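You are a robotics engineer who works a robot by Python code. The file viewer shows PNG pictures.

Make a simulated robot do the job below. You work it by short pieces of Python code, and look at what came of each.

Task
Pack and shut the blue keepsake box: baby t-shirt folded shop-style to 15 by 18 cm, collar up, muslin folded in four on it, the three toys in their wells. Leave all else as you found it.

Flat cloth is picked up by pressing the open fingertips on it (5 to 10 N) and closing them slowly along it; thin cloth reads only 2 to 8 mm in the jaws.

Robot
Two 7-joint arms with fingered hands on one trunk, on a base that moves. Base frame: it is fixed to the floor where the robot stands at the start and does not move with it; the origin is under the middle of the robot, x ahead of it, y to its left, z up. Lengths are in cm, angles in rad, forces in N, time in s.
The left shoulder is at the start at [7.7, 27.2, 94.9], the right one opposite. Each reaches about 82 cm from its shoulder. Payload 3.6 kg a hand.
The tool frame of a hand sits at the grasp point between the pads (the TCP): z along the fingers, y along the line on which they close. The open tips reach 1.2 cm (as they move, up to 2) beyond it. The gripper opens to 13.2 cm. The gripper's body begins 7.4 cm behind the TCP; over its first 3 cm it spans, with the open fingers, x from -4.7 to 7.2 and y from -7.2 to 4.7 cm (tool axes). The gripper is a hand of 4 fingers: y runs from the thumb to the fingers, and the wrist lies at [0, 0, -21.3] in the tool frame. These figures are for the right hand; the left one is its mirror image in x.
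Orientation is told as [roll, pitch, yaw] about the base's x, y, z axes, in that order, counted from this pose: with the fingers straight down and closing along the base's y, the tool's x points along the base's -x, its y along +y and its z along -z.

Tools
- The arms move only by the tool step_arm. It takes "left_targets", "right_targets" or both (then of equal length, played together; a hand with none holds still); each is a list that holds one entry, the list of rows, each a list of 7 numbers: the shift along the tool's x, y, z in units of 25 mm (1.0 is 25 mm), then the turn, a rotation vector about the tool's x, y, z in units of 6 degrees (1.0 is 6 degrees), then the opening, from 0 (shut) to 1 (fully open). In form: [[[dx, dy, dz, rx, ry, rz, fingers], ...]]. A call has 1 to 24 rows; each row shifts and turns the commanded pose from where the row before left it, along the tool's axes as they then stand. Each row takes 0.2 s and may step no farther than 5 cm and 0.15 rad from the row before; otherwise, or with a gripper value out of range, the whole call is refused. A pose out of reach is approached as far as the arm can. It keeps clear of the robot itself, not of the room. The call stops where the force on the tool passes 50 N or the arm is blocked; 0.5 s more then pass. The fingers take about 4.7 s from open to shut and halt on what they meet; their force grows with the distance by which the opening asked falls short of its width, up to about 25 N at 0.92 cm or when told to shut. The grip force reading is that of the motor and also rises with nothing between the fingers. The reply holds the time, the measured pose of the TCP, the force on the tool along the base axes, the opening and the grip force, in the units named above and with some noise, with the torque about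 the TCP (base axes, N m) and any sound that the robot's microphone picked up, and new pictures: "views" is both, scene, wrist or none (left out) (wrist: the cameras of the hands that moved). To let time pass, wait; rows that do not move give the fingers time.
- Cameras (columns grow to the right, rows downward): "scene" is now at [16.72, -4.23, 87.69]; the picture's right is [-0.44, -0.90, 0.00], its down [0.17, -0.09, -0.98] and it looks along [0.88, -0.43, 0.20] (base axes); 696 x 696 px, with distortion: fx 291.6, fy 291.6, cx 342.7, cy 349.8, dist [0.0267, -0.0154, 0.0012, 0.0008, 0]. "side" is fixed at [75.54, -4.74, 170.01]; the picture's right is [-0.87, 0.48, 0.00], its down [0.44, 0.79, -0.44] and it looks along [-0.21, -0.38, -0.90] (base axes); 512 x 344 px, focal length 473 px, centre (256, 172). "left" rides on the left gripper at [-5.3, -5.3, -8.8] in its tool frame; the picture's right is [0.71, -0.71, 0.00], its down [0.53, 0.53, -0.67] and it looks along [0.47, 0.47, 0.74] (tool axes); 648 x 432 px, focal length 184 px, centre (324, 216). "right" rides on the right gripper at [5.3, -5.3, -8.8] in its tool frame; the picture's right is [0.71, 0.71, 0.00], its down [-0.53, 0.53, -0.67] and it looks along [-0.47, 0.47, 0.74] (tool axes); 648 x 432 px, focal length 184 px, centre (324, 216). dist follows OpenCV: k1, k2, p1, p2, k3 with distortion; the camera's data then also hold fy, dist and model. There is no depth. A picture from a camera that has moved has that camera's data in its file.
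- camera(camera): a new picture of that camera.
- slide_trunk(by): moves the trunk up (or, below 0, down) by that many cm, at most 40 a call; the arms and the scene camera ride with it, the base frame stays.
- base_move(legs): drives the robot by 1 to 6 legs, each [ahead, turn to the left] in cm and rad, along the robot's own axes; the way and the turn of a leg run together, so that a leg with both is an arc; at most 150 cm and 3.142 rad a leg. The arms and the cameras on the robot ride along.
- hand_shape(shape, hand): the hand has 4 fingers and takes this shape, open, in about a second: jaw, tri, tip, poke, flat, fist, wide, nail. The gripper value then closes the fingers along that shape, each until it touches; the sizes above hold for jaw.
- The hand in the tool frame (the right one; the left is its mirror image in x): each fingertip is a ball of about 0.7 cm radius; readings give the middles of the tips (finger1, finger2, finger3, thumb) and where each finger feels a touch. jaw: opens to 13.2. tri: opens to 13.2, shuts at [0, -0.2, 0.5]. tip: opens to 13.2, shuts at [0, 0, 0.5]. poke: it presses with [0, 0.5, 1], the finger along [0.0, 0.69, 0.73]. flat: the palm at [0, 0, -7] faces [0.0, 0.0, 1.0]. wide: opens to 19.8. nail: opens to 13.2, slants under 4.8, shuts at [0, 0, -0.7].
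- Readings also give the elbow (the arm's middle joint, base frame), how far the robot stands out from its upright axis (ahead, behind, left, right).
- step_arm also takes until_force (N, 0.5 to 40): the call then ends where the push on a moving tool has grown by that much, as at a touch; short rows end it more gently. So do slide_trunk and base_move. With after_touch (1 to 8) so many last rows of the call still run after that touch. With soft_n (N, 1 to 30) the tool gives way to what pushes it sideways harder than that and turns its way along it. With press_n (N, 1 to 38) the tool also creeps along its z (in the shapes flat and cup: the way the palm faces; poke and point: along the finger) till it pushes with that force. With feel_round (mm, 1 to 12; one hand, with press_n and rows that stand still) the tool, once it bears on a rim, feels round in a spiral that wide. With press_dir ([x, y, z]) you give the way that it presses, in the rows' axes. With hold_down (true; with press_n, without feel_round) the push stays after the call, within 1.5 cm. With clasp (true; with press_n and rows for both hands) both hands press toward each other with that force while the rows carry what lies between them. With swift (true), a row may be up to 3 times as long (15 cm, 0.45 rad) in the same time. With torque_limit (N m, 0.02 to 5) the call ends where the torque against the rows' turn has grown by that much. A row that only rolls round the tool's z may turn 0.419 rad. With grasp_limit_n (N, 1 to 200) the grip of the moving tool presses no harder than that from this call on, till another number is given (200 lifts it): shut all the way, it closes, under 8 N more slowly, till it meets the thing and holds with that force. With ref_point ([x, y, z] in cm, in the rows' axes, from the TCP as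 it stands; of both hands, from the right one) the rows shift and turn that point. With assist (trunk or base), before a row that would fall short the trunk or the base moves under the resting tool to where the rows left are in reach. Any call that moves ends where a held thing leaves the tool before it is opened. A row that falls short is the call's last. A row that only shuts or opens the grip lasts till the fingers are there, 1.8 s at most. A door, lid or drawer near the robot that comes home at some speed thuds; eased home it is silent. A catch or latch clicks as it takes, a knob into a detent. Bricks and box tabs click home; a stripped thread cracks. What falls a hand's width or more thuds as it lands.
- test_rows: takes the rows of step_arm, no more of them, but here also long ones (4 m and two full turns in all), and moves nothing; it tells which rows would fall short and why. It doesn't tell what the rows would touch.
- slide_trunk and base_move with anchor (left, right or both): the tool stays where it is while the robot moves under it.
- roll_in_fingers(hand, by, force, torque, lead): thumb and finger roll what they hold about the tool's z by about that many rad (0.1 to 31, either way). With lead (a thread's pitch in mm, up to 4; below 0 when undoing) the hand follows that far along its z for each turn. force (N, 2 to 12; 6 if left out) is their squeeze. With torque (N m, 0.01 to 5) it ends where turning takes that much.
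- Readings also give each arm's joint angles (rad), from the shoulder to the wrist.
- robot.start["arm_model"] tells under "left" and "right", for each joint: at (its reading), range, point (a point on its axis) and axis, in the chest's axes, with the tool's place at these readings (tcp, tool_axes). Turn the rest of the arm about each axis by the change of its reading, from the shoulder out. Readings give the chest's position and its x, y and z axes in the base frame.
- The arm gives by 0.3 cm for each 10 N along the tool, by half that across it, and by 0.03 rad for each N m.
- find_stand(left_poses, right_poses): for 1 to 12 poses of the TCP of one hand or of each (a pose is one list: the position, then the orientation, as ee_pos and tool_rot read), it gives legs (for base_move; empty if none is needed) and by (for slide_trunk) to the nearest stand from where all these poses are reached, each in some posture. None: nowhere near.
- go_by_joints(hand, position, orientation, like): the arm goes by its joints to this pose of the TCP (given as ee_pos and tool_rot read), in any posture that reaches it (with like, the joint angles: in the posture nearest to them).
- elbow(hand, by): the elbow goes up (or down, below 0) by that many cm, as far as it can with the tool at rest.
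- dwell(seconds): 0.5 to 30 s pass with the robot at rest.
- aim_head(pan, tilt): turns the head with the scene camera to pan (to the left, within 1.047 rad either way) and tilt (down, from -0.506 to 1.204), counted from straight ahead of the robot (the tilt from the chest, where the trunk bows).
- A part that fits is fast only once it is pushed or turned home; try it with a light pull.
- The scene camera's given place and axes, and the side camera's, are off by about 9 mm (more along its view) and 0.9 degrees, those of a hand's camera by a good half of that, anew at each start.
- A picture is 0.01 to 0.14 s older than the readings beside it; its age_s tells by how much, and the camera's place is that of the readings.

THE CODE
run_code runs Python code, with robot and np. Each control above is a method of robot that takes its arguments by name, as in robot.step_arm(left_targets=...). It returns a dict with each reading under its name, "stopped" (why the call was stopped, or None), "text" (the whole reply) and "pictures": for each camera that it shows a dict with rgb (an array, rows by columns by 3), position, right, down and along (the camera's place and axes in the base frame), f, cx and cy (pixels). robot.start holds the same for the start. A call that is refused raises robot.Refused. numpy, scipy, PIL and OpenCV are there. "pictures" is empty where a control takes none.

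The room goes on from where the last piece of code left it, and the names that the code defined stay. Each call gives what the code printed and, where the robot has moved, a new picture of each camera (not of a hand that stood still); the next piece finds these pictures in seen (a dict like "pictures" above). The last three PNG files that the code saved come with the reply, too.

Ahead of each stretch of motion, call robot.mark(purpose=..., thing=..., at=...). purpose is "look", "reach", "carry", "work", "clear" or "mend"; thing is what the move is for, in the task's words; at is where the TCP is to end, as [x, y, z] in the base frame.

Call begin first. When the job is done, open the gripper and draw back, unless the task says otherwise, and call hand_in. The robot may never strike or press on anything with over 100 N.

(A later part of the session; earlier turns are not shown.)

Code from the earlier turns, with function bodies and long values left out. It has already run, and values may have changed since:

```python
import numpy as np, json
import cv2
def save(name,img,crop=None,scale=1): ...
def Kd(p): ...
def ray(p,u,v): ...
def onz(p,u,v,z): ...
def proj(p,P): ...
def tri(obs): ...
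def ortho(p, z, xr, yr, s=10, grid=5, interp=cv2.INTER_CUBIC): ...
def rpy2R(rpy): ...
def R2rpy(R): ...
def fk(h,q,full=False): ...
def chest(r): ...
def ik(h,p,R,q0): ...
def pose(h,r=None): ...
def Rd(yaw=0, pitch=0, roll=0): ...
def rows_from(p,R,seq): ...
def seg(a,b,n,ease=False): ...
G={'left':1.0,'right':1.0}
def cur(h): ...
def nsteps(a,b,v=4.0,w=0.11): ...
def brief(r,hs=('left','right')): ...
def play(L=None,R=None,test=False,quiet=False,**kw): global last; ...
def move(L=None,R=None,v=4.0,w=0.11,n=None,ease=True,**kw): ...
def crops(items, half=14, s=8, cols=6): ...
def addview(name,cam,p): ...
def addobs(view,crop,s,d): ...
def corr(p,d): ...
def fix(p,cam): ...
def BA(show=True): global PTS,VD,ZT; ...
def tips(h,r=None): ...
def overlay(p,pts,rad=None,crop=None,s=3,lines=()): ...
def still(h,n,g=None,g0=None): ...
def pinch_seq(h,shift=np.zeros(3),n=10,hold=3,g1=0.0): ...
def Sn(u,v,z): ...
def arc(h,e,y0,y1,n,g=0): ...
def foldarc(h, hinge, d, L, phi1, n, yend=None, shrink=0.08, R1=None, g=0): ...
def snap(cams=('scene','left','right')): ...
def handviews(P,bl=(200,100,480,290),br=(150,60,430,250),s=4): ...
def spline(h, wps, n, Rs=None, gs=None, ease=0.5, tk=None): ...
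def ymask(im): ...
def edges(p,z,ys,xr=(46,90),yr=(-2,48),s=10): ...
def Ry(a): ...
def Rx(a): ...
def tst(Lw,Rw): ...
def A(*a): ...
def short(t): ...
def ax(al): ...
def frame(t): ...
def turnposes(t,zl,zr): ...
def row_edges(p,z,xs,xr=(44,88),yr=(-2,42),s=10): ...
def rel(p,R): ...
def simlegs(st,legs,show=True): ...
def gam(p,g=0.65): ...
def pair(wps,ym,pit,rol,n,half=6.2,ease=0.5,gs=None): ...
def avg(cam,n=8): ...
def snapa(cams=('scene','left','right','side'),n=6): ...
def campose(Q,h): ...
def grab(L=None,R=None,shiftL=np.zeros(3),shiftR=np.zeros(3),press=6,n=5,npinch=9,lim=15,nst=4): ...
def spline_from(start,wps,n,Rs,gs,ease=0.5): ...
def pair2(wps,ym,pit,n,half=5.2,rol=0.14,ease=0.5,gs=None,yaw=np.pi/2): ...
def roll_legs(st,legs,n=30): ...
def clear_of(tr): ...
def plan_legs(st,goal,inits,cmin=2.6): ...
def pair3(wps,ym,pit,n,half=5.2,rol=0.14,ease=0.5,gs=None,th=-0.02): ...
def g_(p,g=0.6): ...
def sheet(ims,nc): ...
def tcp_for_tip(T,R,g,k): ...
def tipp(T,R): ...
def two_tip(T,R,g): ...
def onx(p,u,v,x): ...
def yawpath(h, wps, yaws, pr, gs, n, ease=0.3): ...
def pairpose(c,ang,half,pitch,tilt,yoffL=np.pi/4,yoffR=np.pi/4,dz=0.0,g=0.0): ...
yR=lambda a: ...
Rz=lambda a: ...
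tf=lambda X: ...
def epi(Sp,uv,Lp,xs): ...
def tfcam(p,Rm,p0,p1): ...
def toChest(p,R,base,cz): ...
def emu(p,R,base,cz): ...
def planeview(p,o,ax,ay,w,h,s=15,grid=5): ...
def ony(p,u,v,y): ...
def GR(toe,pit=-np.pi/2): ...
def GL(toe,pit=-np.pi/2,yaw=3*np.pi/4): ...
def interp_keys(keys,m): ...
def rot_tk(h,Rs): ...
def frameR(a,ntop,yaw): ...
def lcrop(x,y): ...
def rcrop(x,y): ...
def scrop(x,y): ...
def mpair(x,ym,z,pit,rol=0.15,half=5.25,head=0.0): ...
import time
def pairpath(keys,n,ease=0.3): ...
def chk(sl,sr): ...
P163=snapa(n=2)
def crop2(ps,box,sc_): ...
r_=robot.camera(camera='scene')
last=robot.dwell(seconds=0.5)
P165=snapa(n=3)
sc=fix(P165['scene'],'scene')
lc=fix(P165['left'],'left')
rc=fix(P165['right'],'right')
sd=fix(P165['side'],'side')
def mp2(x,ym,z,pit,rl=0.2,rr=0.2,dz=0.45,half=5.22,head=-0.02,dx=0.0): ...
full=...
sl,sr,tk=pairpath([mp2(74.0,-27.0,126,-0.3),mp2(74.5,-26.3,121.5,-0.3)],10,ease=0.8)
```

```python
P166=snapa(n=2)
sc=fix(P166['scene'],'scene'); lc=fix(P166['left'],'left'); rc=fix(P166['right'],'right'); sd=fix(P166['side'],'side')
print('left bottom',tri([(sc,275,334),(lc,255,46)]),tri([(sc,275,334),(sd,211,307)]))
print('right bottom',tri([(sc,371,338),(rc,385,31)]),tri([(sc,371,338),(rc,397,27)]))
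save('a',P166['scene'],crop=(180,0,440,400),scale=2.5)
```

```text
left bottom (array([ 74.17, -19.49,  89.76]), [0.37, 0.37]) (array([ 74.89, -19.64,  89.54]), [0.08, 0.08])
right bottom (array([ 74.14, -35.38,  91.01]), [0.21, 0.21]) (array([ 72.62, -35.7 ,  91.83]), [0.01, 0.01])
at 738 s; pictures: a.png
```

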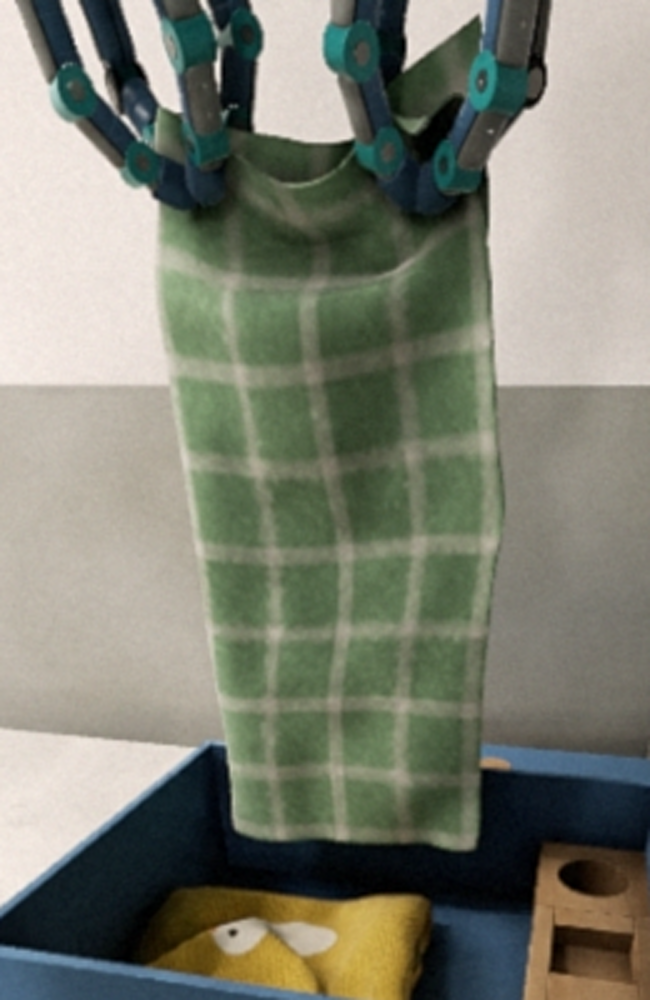

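```python
keys=[mp2(74.6,-25.9,118.2,-0.3,dz=0.6),mp2(68.5,-25.8,114.8,-0.3,dz=0.6),mp2(61.5,-25.8,109,-0.3,dz=0.7),mp2(56,-25.8,104.6,-0.3,dz=0.7)]
sl,sr,tk=pairpath(keys,22,ease=0.5); chk(sl,sr)
robot.mark(purpose='work',thing='muslin',at=[56,-25.8,104.6])
play(sl,sr)
P167=snapa(n=2)
sc=fix(P167['scene'],'scene'); lc=fix(P167['left'],'left'); rc=fix(P167['right'],'right'); sd=fix(P167['side'],'side')
save('a',np.hstack([ortho(sd,88.3,(50,82),(-44,-12),16),ortho(lc,88.3,(50,82),(-44,-12),16),ortho(rc,88.3,(50,82),(-44,-12),16)]))
```

```text
left max step 1.78 max rot 0.001
right max step 1.78 max rot 0.002
spacing [10.5 10.5 10.5 10.5 10.5 10.5 10.5 10.5 10.5 10.5 10.5 10.5 10.5 10.5 10.5 10.5 10.5 10.5 10.5 10.5 10.5 10.5]
t 743.1 stopped None base [17.23, -39.69, 0.04] chest [17.36, -39.73, 123.77]
  left [56.09, -20.51, 105.21] [-0.082, 0.351, 2.286] F [-0.1, -0.7, -1.5] w 1.44 gf 18.2 q [0.92, 0.942, -0.714, 2.278, 1.227, -1.632, -1.114]
  right [55.92, -30.87, 103.91] [-0.079, -0.358, 0.806] F [0.4, 0.8, -1.3] w 1.64 gf 18.1 q [1.248, 0.171, -1.009, 1.78, 0.925, -1.749, -0.705]
  > left joints allow a turn about the tool's z of: [1.92, -4.189]
  > right joints allow a turn about the tool's z of: [4.014, -2.443]
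  > stops so far: 1
at 743 s; pictures: scene, right, left, side, a.png
```

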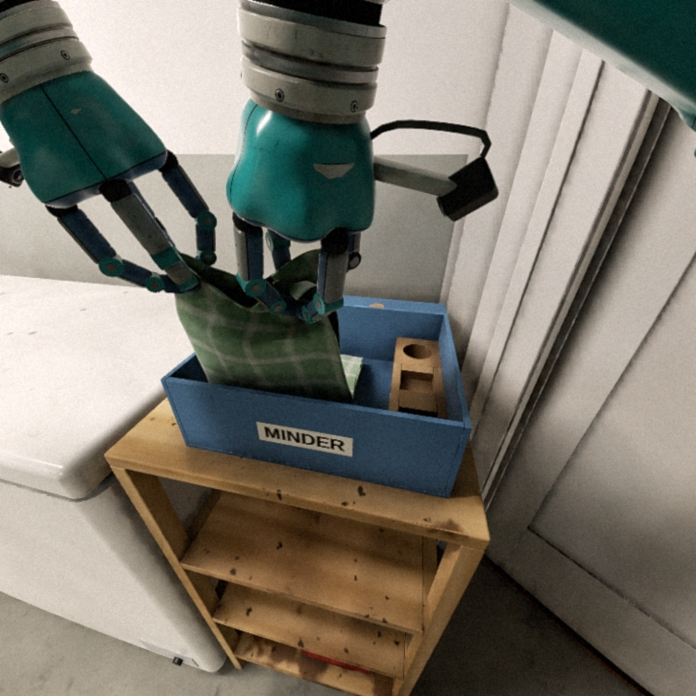

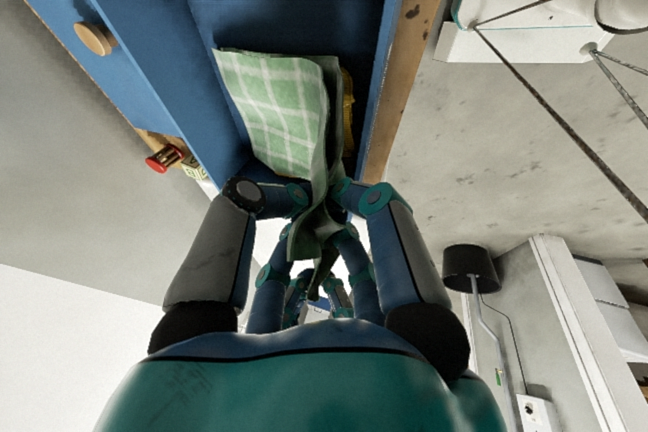

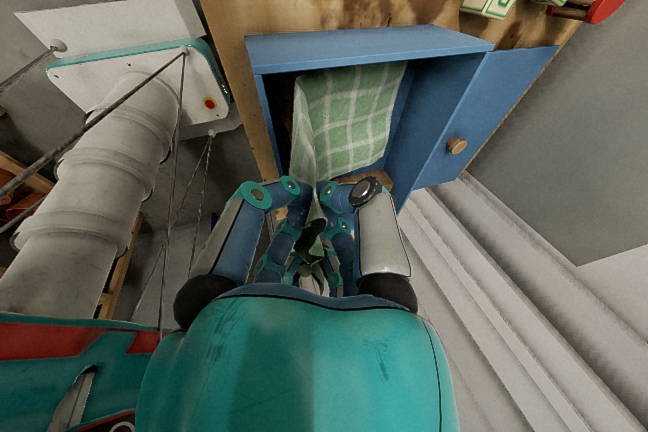

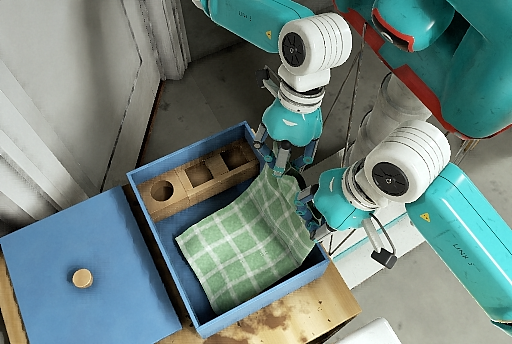

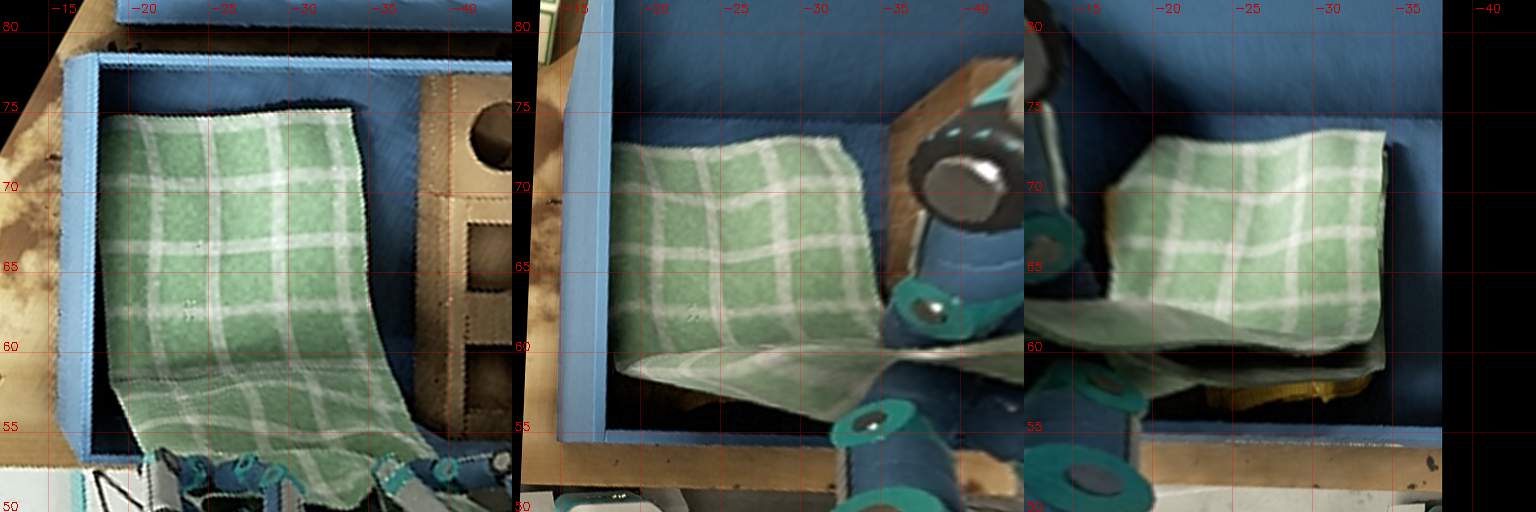

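```python
print('far right corner',tri([(sd,176.5,238),(rc,213,48),(sc,362,357)]))
keys=[mp2(60.5,-26.0,102.6,-0.22,dz=0.7),mp2(65.5,-26.3,99.8,-0.1,0.18,0.22,dz=0.65,dx=0.2),mp2(69.3,-26.6,96.0,0.02,0.14,0.24,dz=0.55,dx=0.45),mp2(71.0,-26.8,92.7,0.1,0.1,0.26,dz=0.45,dx=0.6)]
sl,sr,tk=pairpath(keys,18,ease=0.6); chk(sl,sr); t_=short(tst(sl,sr)); print(t_)
if 'every row' in t_:
    robot.mark(purpose='work',thing='muslin',at=[71,-26.8,92.7])
    play(sl,sr)
    P168=snapa(n=2)
    sc=fix(P168['scene'],'scene'); lc=fix(P168['left'],'left'); rc=fix(P168['right'],'right'); sd=fix(P168['side'],'side')
    save('a',np.hstack([ortho(sd,90,(50,82),(-44,-12),16),ortho(lc,90,(50,82),(-44,-12),16),ortho(rc,90,(50,82),(-44,-12),16)]))
```

```text
far right corner (array([ 74.92, -34.24,  86.82]), [0.02, 0.04, 0.05])
left max step 1.51 max rot 0.033
right max step 1.39 max rot 0.032
spacing [10.5 10.5 10.5 10.5 10.5 10.5 10.5 10.5 10.5 10.5 10.5 10.5 10.6 10.6 10.6 10.6 10.6 10.6]
every row is in reach
t 747.2 stopped None base [17.23, -39.69, 0.04] chest [17.37, -39.72, 123.77]
  left [71.72, -21.5, 93.13] [0.138, 0.002, 2.346] F [-0.1, -0.4, -0.3] w 1.42 gf 18.1 q [1.155, 0.471, -0.941, 1.019, 1.292, -1.604, -1.73]
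  right [70.24, -31.99, 92.23] [0.253, -0.108, 0.741] F [-0.2, 0.1, -0.8] w 1.64 gf 18.2 q [1.316, -0.049, -0.86, 0.529, 1.225, -1.401, -1.581]
  > left joints allow a turn about the tool's z of: [1.222, -4.887]
  > right joints allow a turn about the tool's z of: [4.538, -1.396]
  > stops so far: 1
at 747 s; pictures: scene, right, left, side, a.png
```

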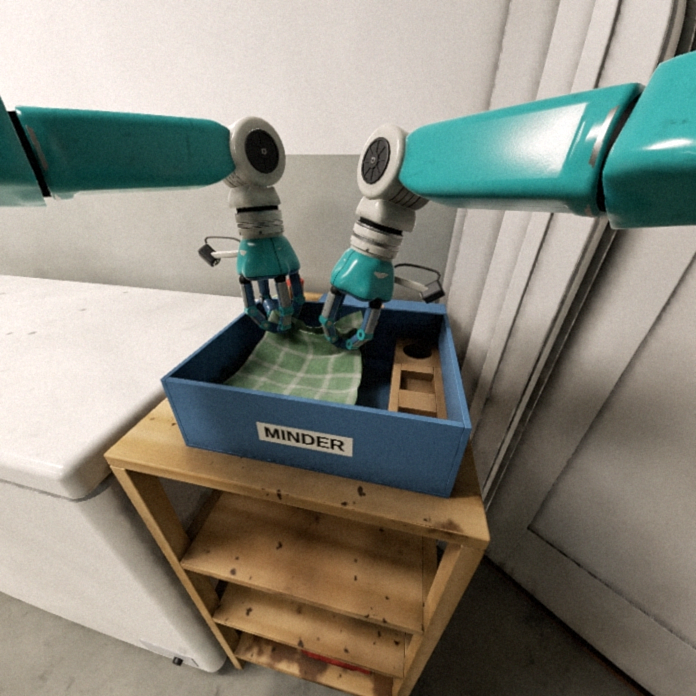

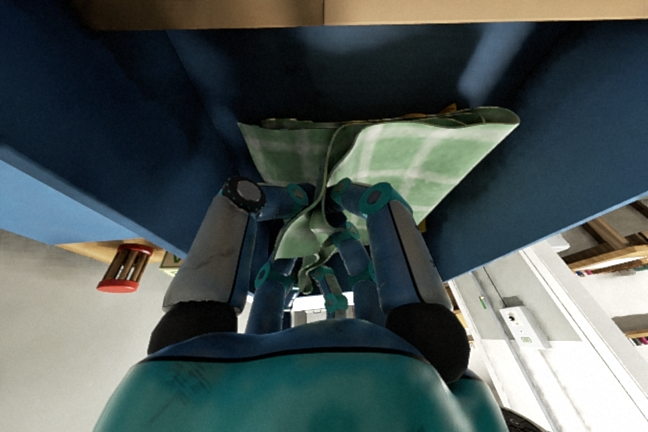

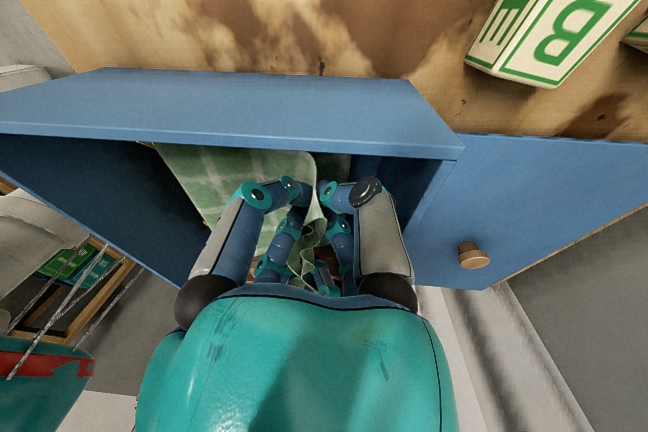

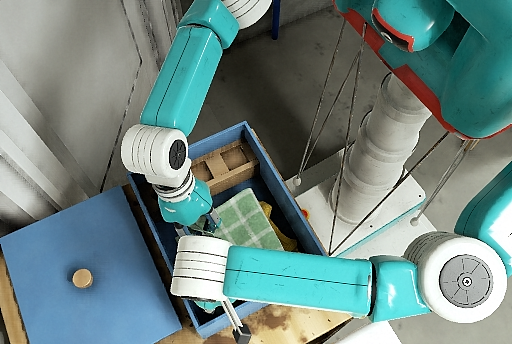

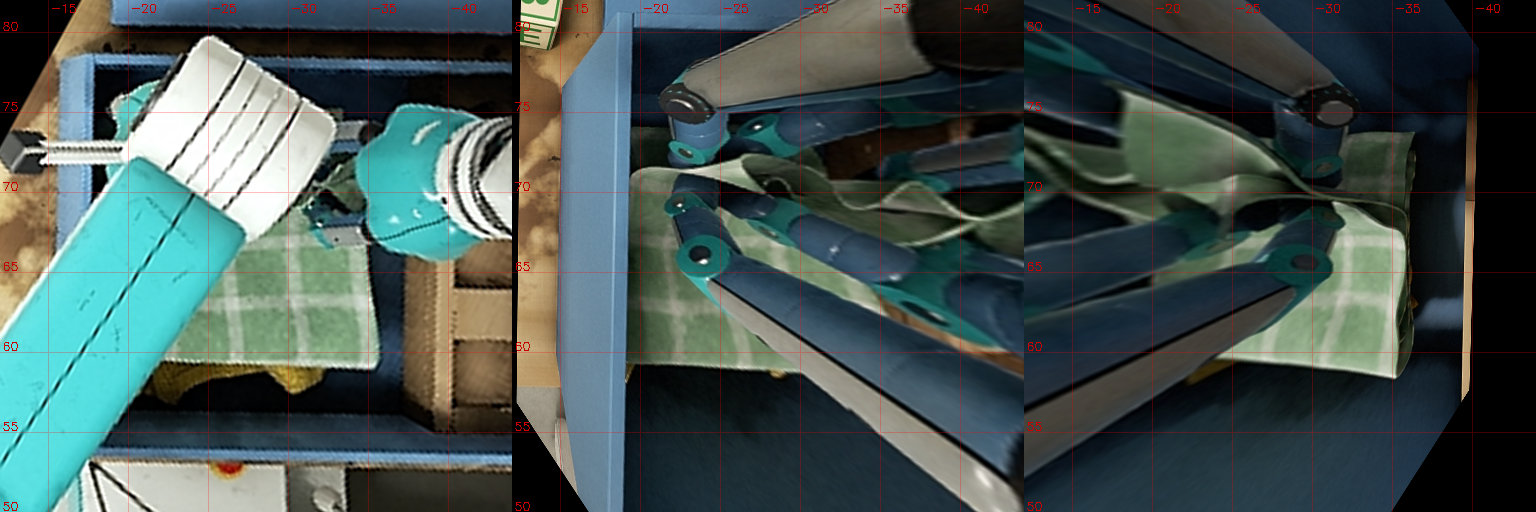

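```python
robot.mark(purpose='clear',thing='muslin',at=[72,-26.8,103])
seqs={}
for h in ('left','right'):
    p,R_,g=cur(h)
    seqs[h]=spline(h,[p+[0.3,0,0.1],p+[1.2,0,1.2],p+[2.0,0,4.5],p+[1.5,0,10]],16,gs=[0.2,0.3,0.3,0.3],tk=[5,8,11.5,16],ease=0.0)
play(seqs['left'],seqs['right'])
P169=snapa(n=2)
sc=fix(P169['scene'],'scene'); lc=fix(P169['left'],'left'); rc=fix(P169['right'],'right'); sd=fix(P169['side'],'side')
save('a',P169['scene'],crop=(180,280,460,430),scale=4)
```

```text
t 749.7 stopped None base [17.23, -39.69, 0.04] chest [17.39, -39.75, 123.77]
  left [73.23, -21.53, 95.11] [0.138, 0.002, 2.348] F [0.2, -0.1, -0.5] w 3.88 gf 0.1 q [1.213, 0.445, -0.93, 0.925, 1.304, -1.627, -1.775]
  right [71.46, -32.09, 93.39] [0.26, -0.109, 0.74] F [-0.5, 0.0, -1.1] w 3.94 gf 0.0 q [1.412, -0.113, -0.82, 0.302, 1.258, -1.384, -1.705]
  > right hand out of reach, approached as far as the arm can: row 9 (row 9: the arm would meet the robot's body; short by 0.8 cm and 0.0 rad)
  > left joints allow a turn about the tool's z of: [1.222, -4.887]
  > right joints allow a turn about the tool's z of: [0.0, -1.222]
  > stops so far: 1
at 750 s; pictures: scene, right, left, side, a.png
```

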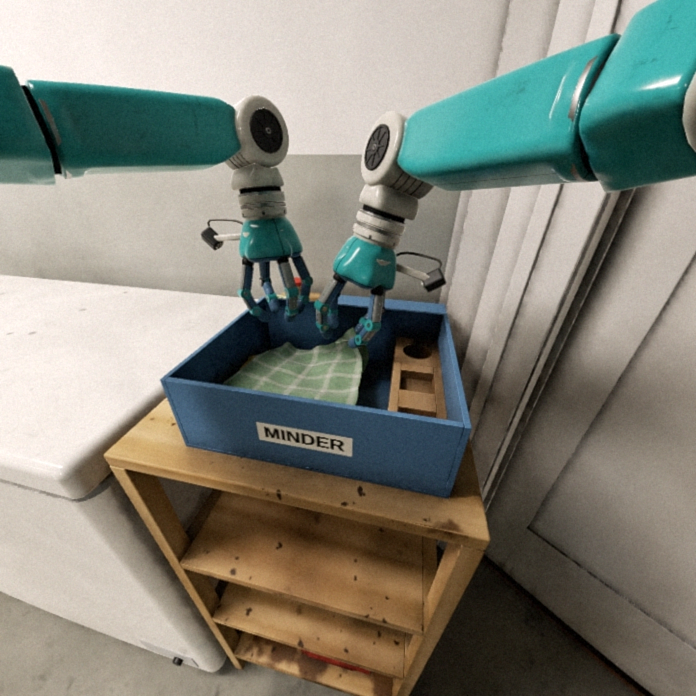

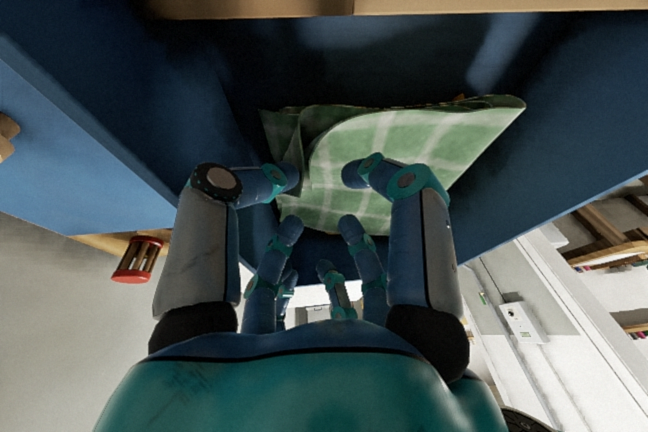

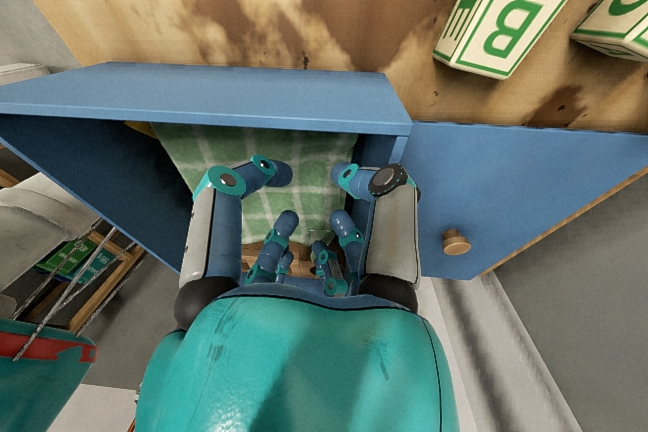

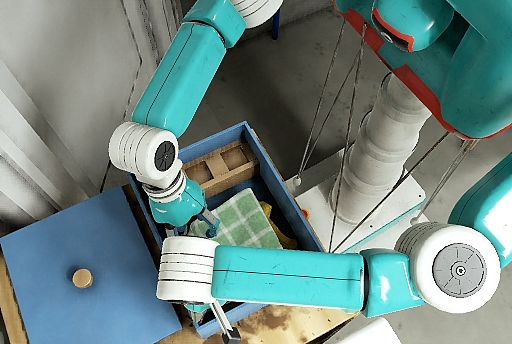

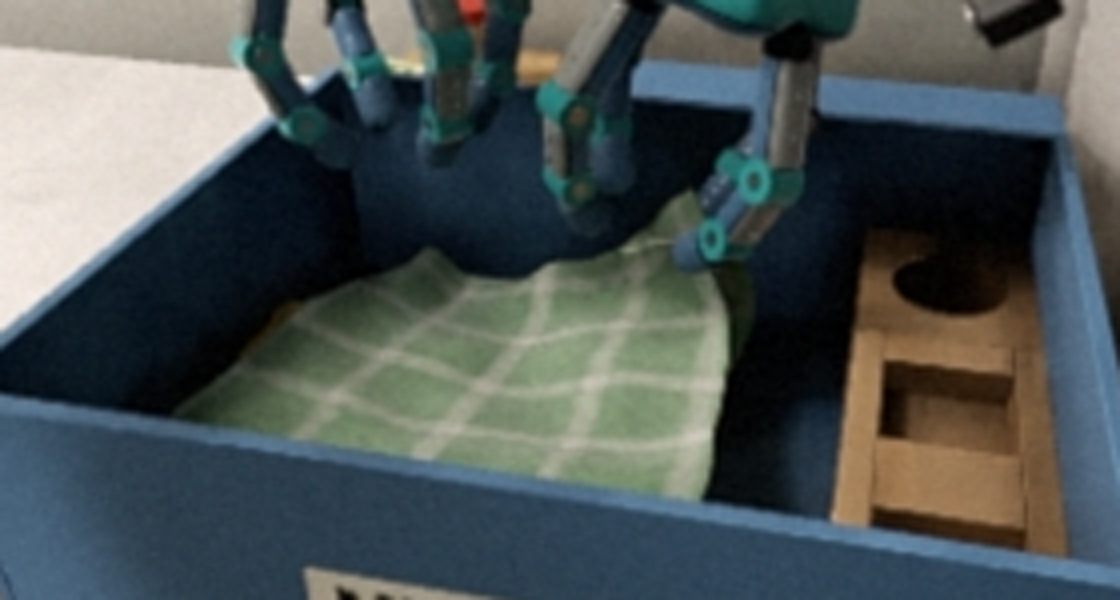

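```python
G['left']=0.3; G['right']=0.3
pl,Rl,_=cur('left'); pr,Rr,_=cur('right')
sl=spline('left',[pl+[0.3,0.2,3.0],[75.5,-18.5,103],[78,-14,106]],20,Rs=[Rl,Rd(3*np.pi/4,-0.05,-0.1),Rd(3*np.pi/4,-0.15,-0.1)],tk=[6,13,20],ease=0.4)
sr=spline('right',[[72.4,-32.3,95.2],[71.5,-34,100],[63,-47,107],[52,-60,110]],20,Rs=[Rd(np.pi/4,-0.02,0.25),Rd(np.pi/4,-0.12,0.22),Rd(np.pi/4,-0.25,0.15),Rd(np.pi/4,-0.3,0.1)],tk=[4,8,14,20],ease=0.4)
chk(sl,sr); t_=short(tst(sl,sr)); print(t_)
if 'every row' in t_:
    robot.mark(purpose='clear',thing='muslin',at=[52,-60,110])
    play(sl,sr)
    P170=snapa(n=4)
    sc=fix(P170['scene'],'scene'); lc=fix(P170['left'],'left'); rc=fix(P170['right'],'right'); sd=fix(P170['side'],'side')
    save('a',P170['scene'],crop=(180,260,480,430),scale=4)
    save('b',np.hstack([ortho(sd,89,(50,82),(-48,-12),16),ortho(lc,89,(50,82),(-48,-12),16)]))
```

```text
left max step 1.18 max rot 0.026
right max step 4.09 max rot 0.031
spacing [10.8 10.9 10.9 11.  11.1 11.3 11.9 12.8 14.5 17.7 21.9 26.4 30.6 34.4 38.  41.5 44.8 47.8 50.6 53. ]
every row is in reach
t 754.2 stopped None base [17.23, -39.69, 0.04] chest [17.37, -39.75, 123.68]
  left [78.06, -14.06, 105.97] [-0.028, 0.175, 2.339] F [0.1, -0.2, -1.0] w 3.88 gf 0.1 q [1.293, 0.66, -0.833, 1.049, 1.279, -1.62, -1.85]
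  right [51.87, -59.88, 110.03] [-0.15, -0.281, 0.818] F [0.6, 0.8, -1.2] w 3.94 gf 0.0 q [1.082, 1.121, -0.707, 2.498, 1.442, -1.73, -0.81]
  > left joints allow a turn about the tool's z of: [1.047, -5.585]
  > right joints allow a turn about the tool's z of: [3.84, -2.094]
  > stops so far: 1
at 754 s; pictures: scene, right, left, side, a.png, b.png
```

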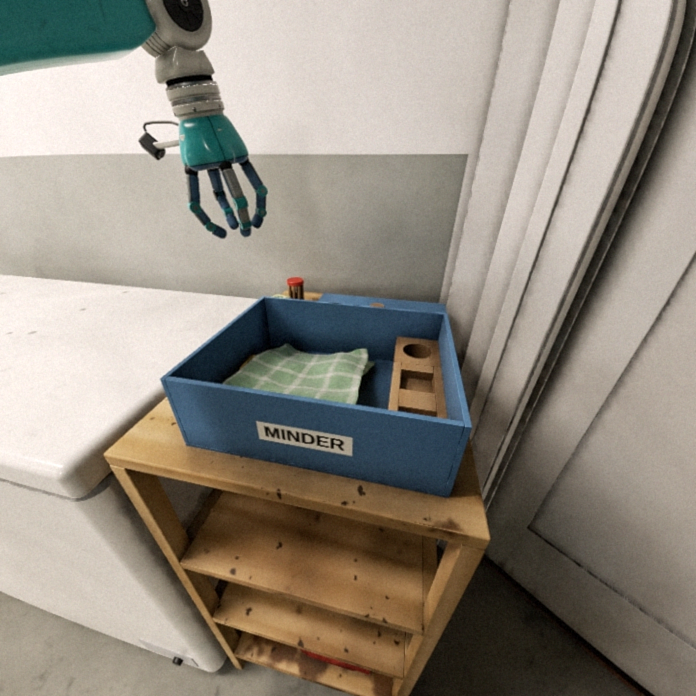

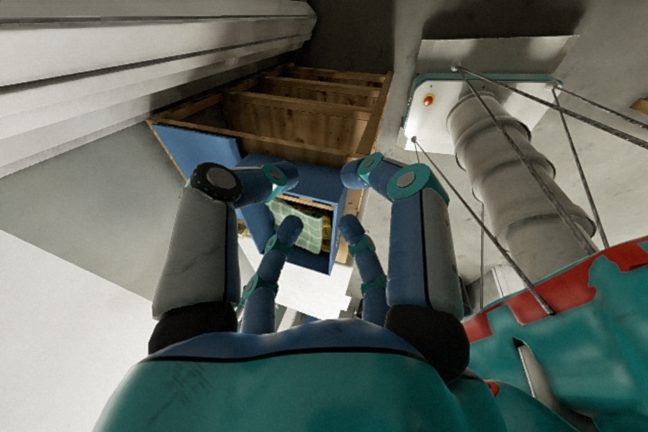

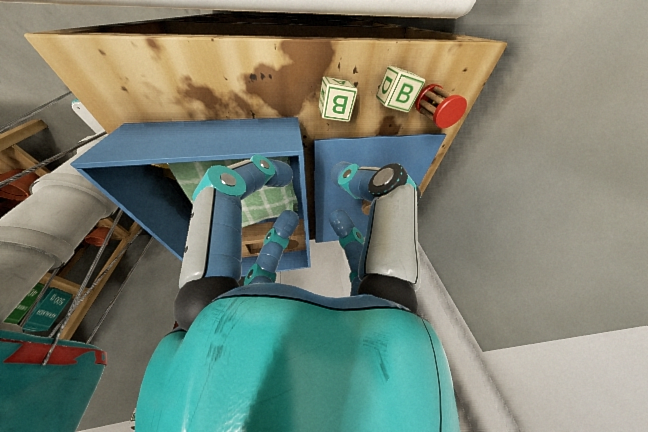

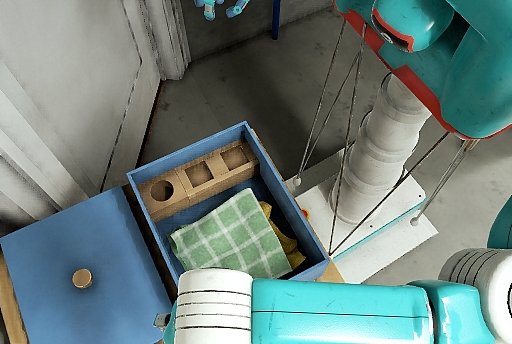

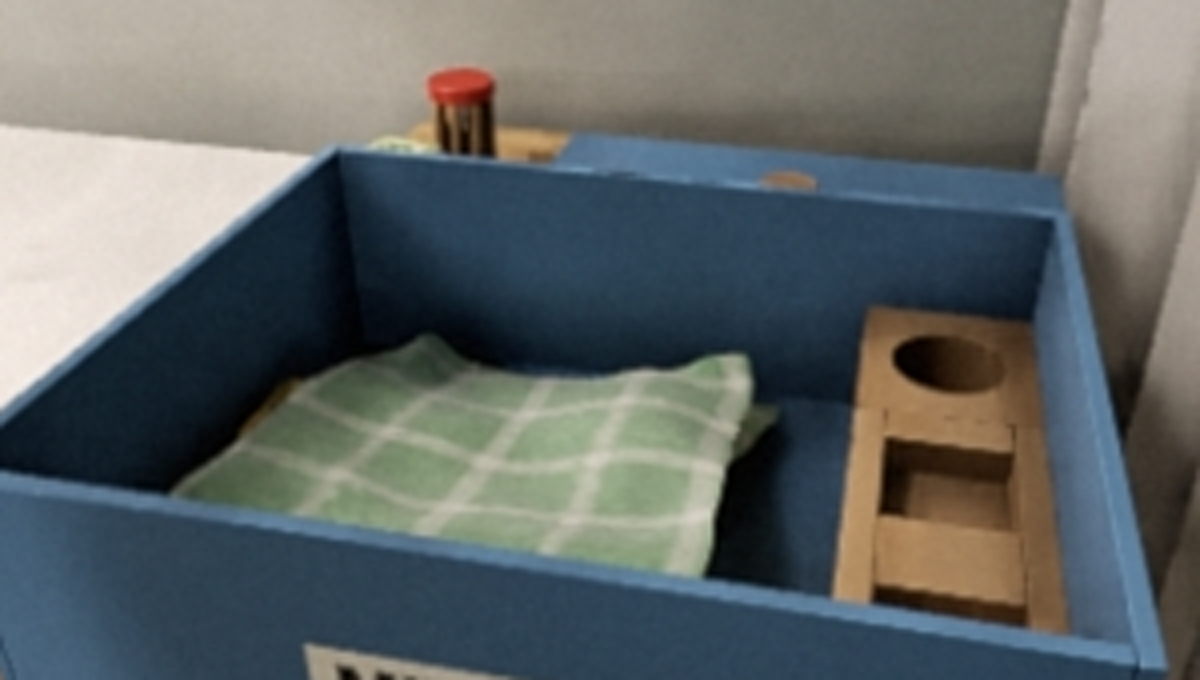

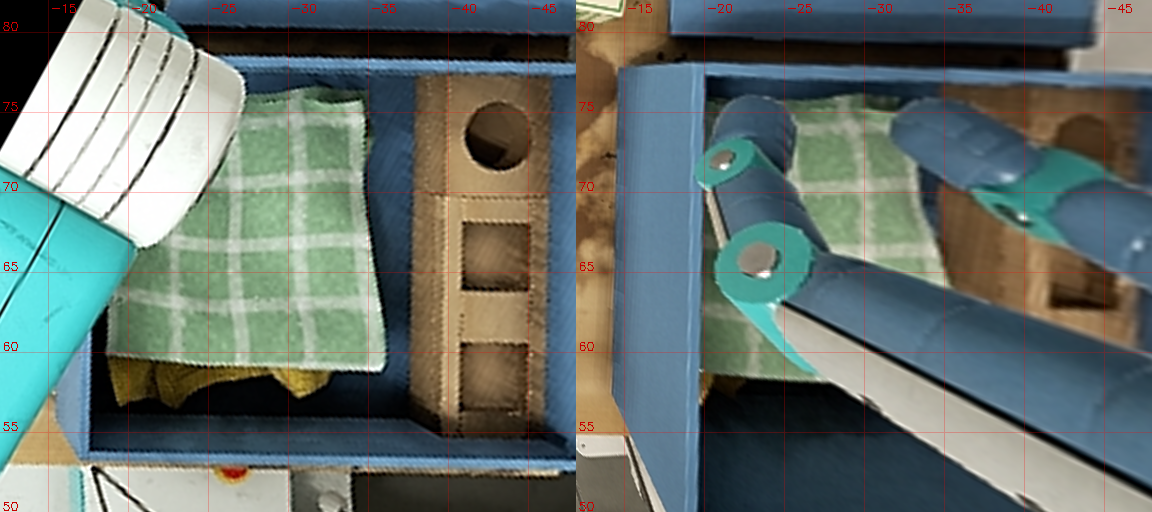

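```python
def zoom(p,box,s,step=10):
    x0,y0,x1,y1=box
    im=cv2.resize(np.ascontiguousarray(p['rgb'][y0:y1,x0:x1]),None,fx=s,fy=s,interpolation=cv2.INTER_CUBIC)
    for u in range(int(np.ceil(x0/step))*step,x1,step):
        j=int((u-x0+0.5)*s); cv2.line(im,(j,0),(j,7),(255,0,0),1); cv2.putText(im,str(u),(j-10,19),0,0.38,(255,0,0),1)
    for v in range(int(np.ceil(y0/step))*step,y1,step):
        i=int((v-y0+0.5)*s); cv2.line(im,(0,i),(7,i),(255,0,0),1); cv2.putText(im,str(v),(9,i+4),0,0.38,(255,0,0),1)
    return im
def unz(box,s,x,y): return (box[0]+x/s-0.5,box[1]+y/s-0.5)
save('a',zoom(P170['left'],(310,55,480,140),8))
save('b',zoom(P169['left'],(420,0,648,100),6))
save('c',zoom(P170['side'],(130,130,270,230),9))
```

```text
at 754 s; pictures: a.png, b.png, c.png
```

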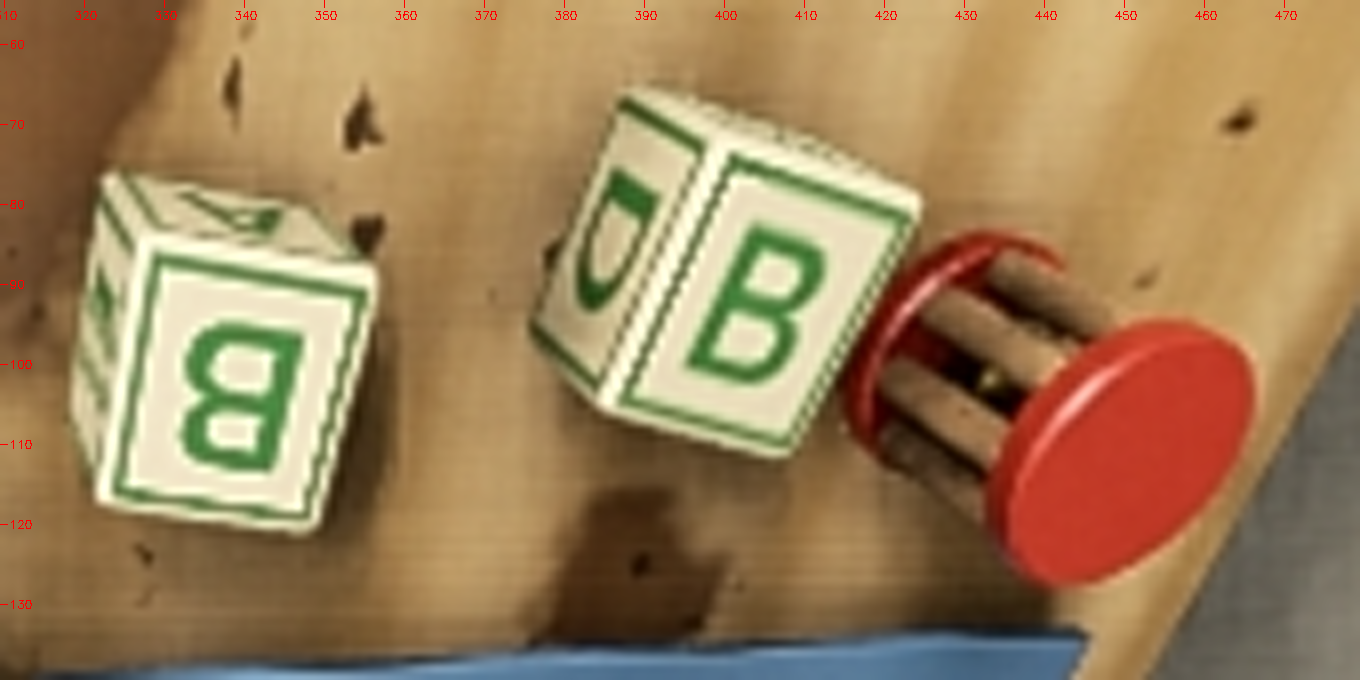

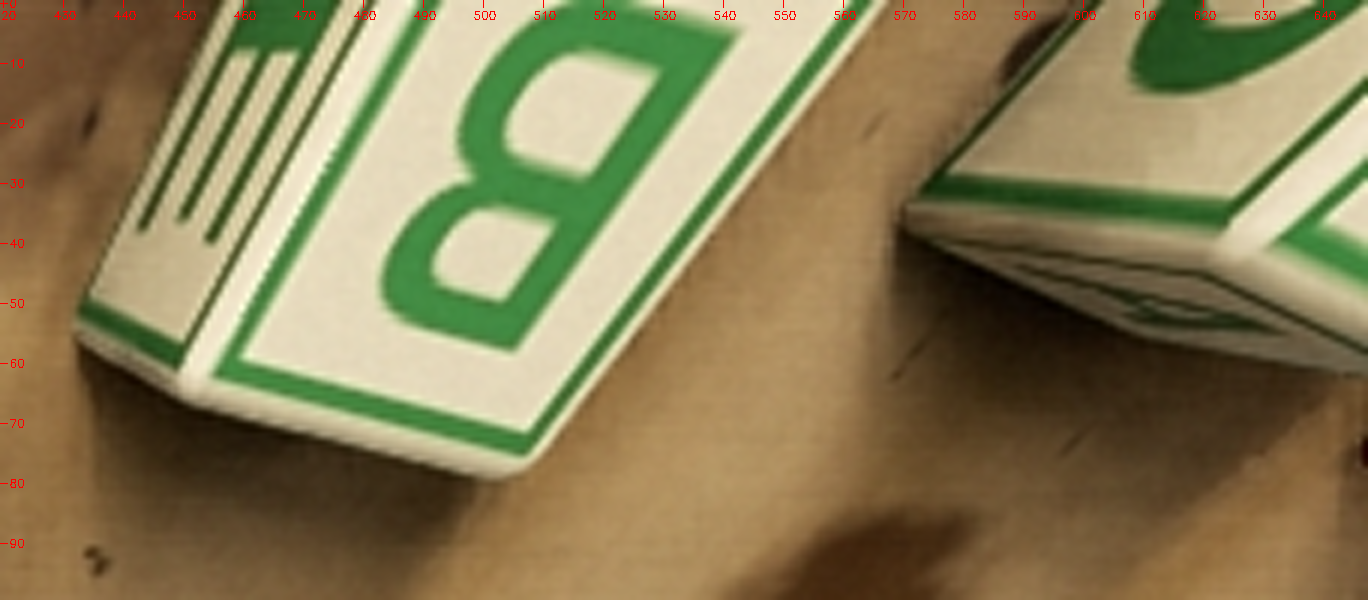

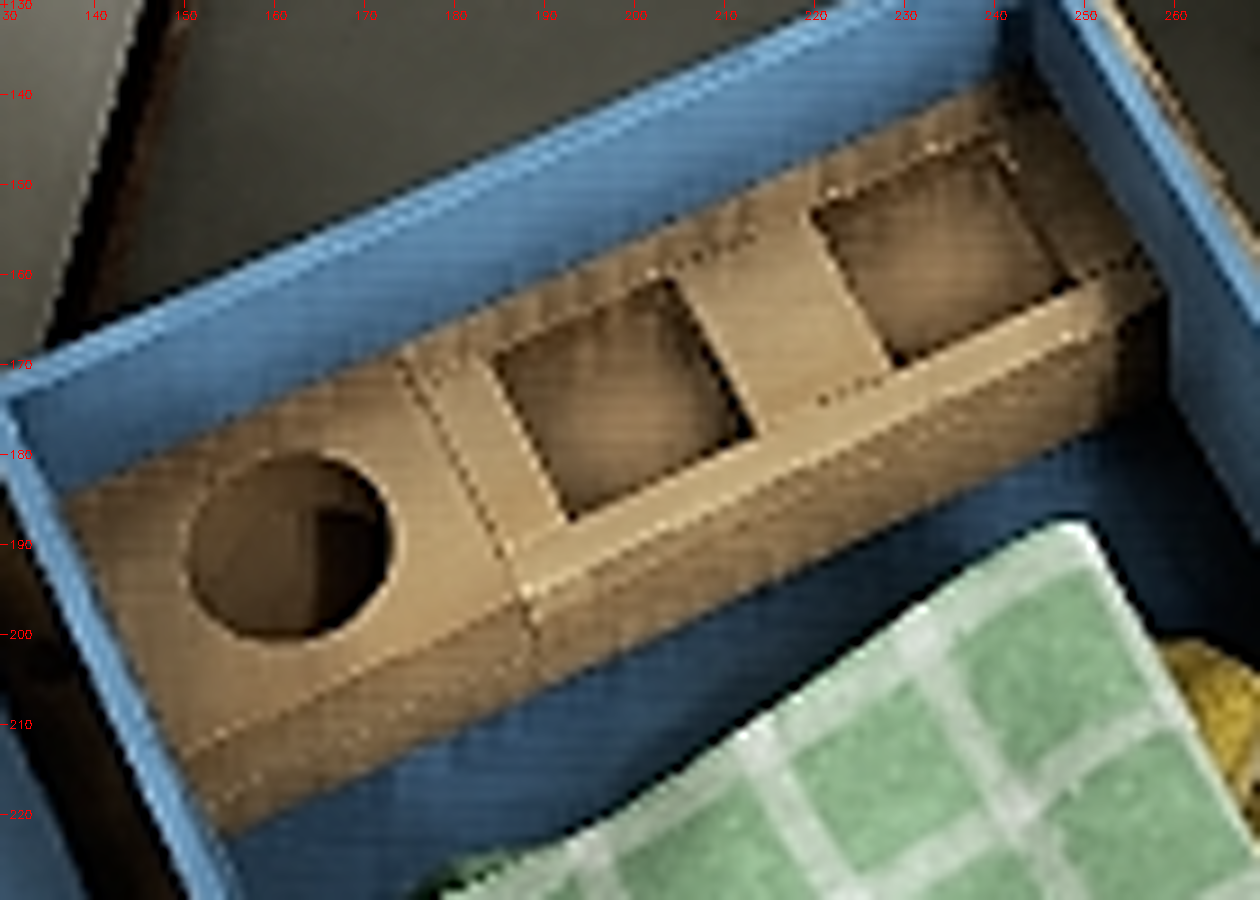

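```python
l70=fix(P170['left'],'left'); l69=fix(P169['left'],'left'); s70=fix(P170['scene'],'scene'); d70=fix(P170['side'],'side')
B1=(310,55,480,140); B2=(420,0,648,100); B3=(130,130,270,230)
print(tri([(l70,*unz(B1,8,97,503)),(l69,*unz(B2,6,178,402))]),tri([(l70,*unz(B1,8,318,536)),(l69,*unz(B2,6,518,483))]))
print(tri([(l70,*unz(B1,8,600,412)),(l69,*unz(B2,6,1205,258))]),'bottom',tri([(l70,*unz(B1,8,527,335)),(l69,*unz(B2,6,897,222))]))
for z in (88.2,88.5):
  for nme,pts in (('b1',[(138,230),(380,262),(318,538),(95,504)]),('b2',[(713,133),(927,190),(792,464),(598,413)])):
    C=np.array([onz(l70,*unz(B1,8,*q),z) for q in pts]); E=np.roll(C,-1,0)-C
    print(z,nme,C.mean(0).round(2),np.linalg.norm(E,axis=1).round(2),np.arctan2(E[:,1],E[:,0]).round(3))
for nme,pts in (('mid',[(493,357),(672,277),(757,437),(570,523)]),('near',[(808,212),(990,137),(1078,283),(897,368)])):
    C=np.array([onz(d70,*unz(B3,9,*q),90.1) for q in pts]); E=np.roll(C,-1,0)-C
    print(nme,C.mean(0).round(2),np.linalg.norm(E,axis=1).round(2),np.arctan2(E[:,1],E[:,0]).round(3))
C=np.array([onz(d70,*unz(B3,9,*q),90.1) for q in [(185,555),(395,535),(300,452),(280,642)]]); print(C.round(2),C.mean(0))
save('a',zoom(P170['scene'],(380,325,460,425),10))
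save('b',zoom(P170['scene'],(275,268,325,310),14))
save('c',zoom(P165['left'],(180,105,290,175),10))
```

```text
(array([ 81.09, -15.02,  88.83]), [0.11, 0.11]) (array([ 84.93, -15.74,  88.71]), [0.02, 0.02])
(array([ 89.64, -14.01,  88.66]), [0.02, 0.02]) bottom (array([ 89.59, -13.94,  85.08]), [0.11, 0.11])
88.2 b1 [ 83.38 -13.56  88.2 ] [3.9  4.16 4.07 3.94] [-0.14 -1.71  2.95  1.39]
88.2 b2 [ 92.17 -12.71  88.2 ] [3.94 4.08 4.02 3.92] [-0.21 -1.77  2.89  1.35]
88.5 b1 [ 83.32 -13.47  88.5 ] [3.85 4.11 4.03 3.9 ] [-0.14 -1.71  2.95  1.39]
88.5 b2 [ 92.   -12.63  88.5 ] [3.9  4.03 3.97 3.87] [-0.21 -1.77  2.89  1.35]
mid [ 66.09 -42.42  90.1 ] [4.09 4.16 4.22 4.18] [ 3.12  1.55 -0.02 -1.62]
near [ 58.65 -42.3   90.1 ] [4.24 3.97 4.25 4.15] [ 3.08  1.57 -0.01 -1.58]
[[ 75.46 -43.49  90.1 ]
 [ 71.53 -41.85  90.1 ]
 [ 72.46 -44.48  90.1 ]
 [ 74.54 -40.82  90.1 ]] [ 73.5  -42.66  90.1 ]
at 754 s; pictures: a.png, b.png, c.png
```

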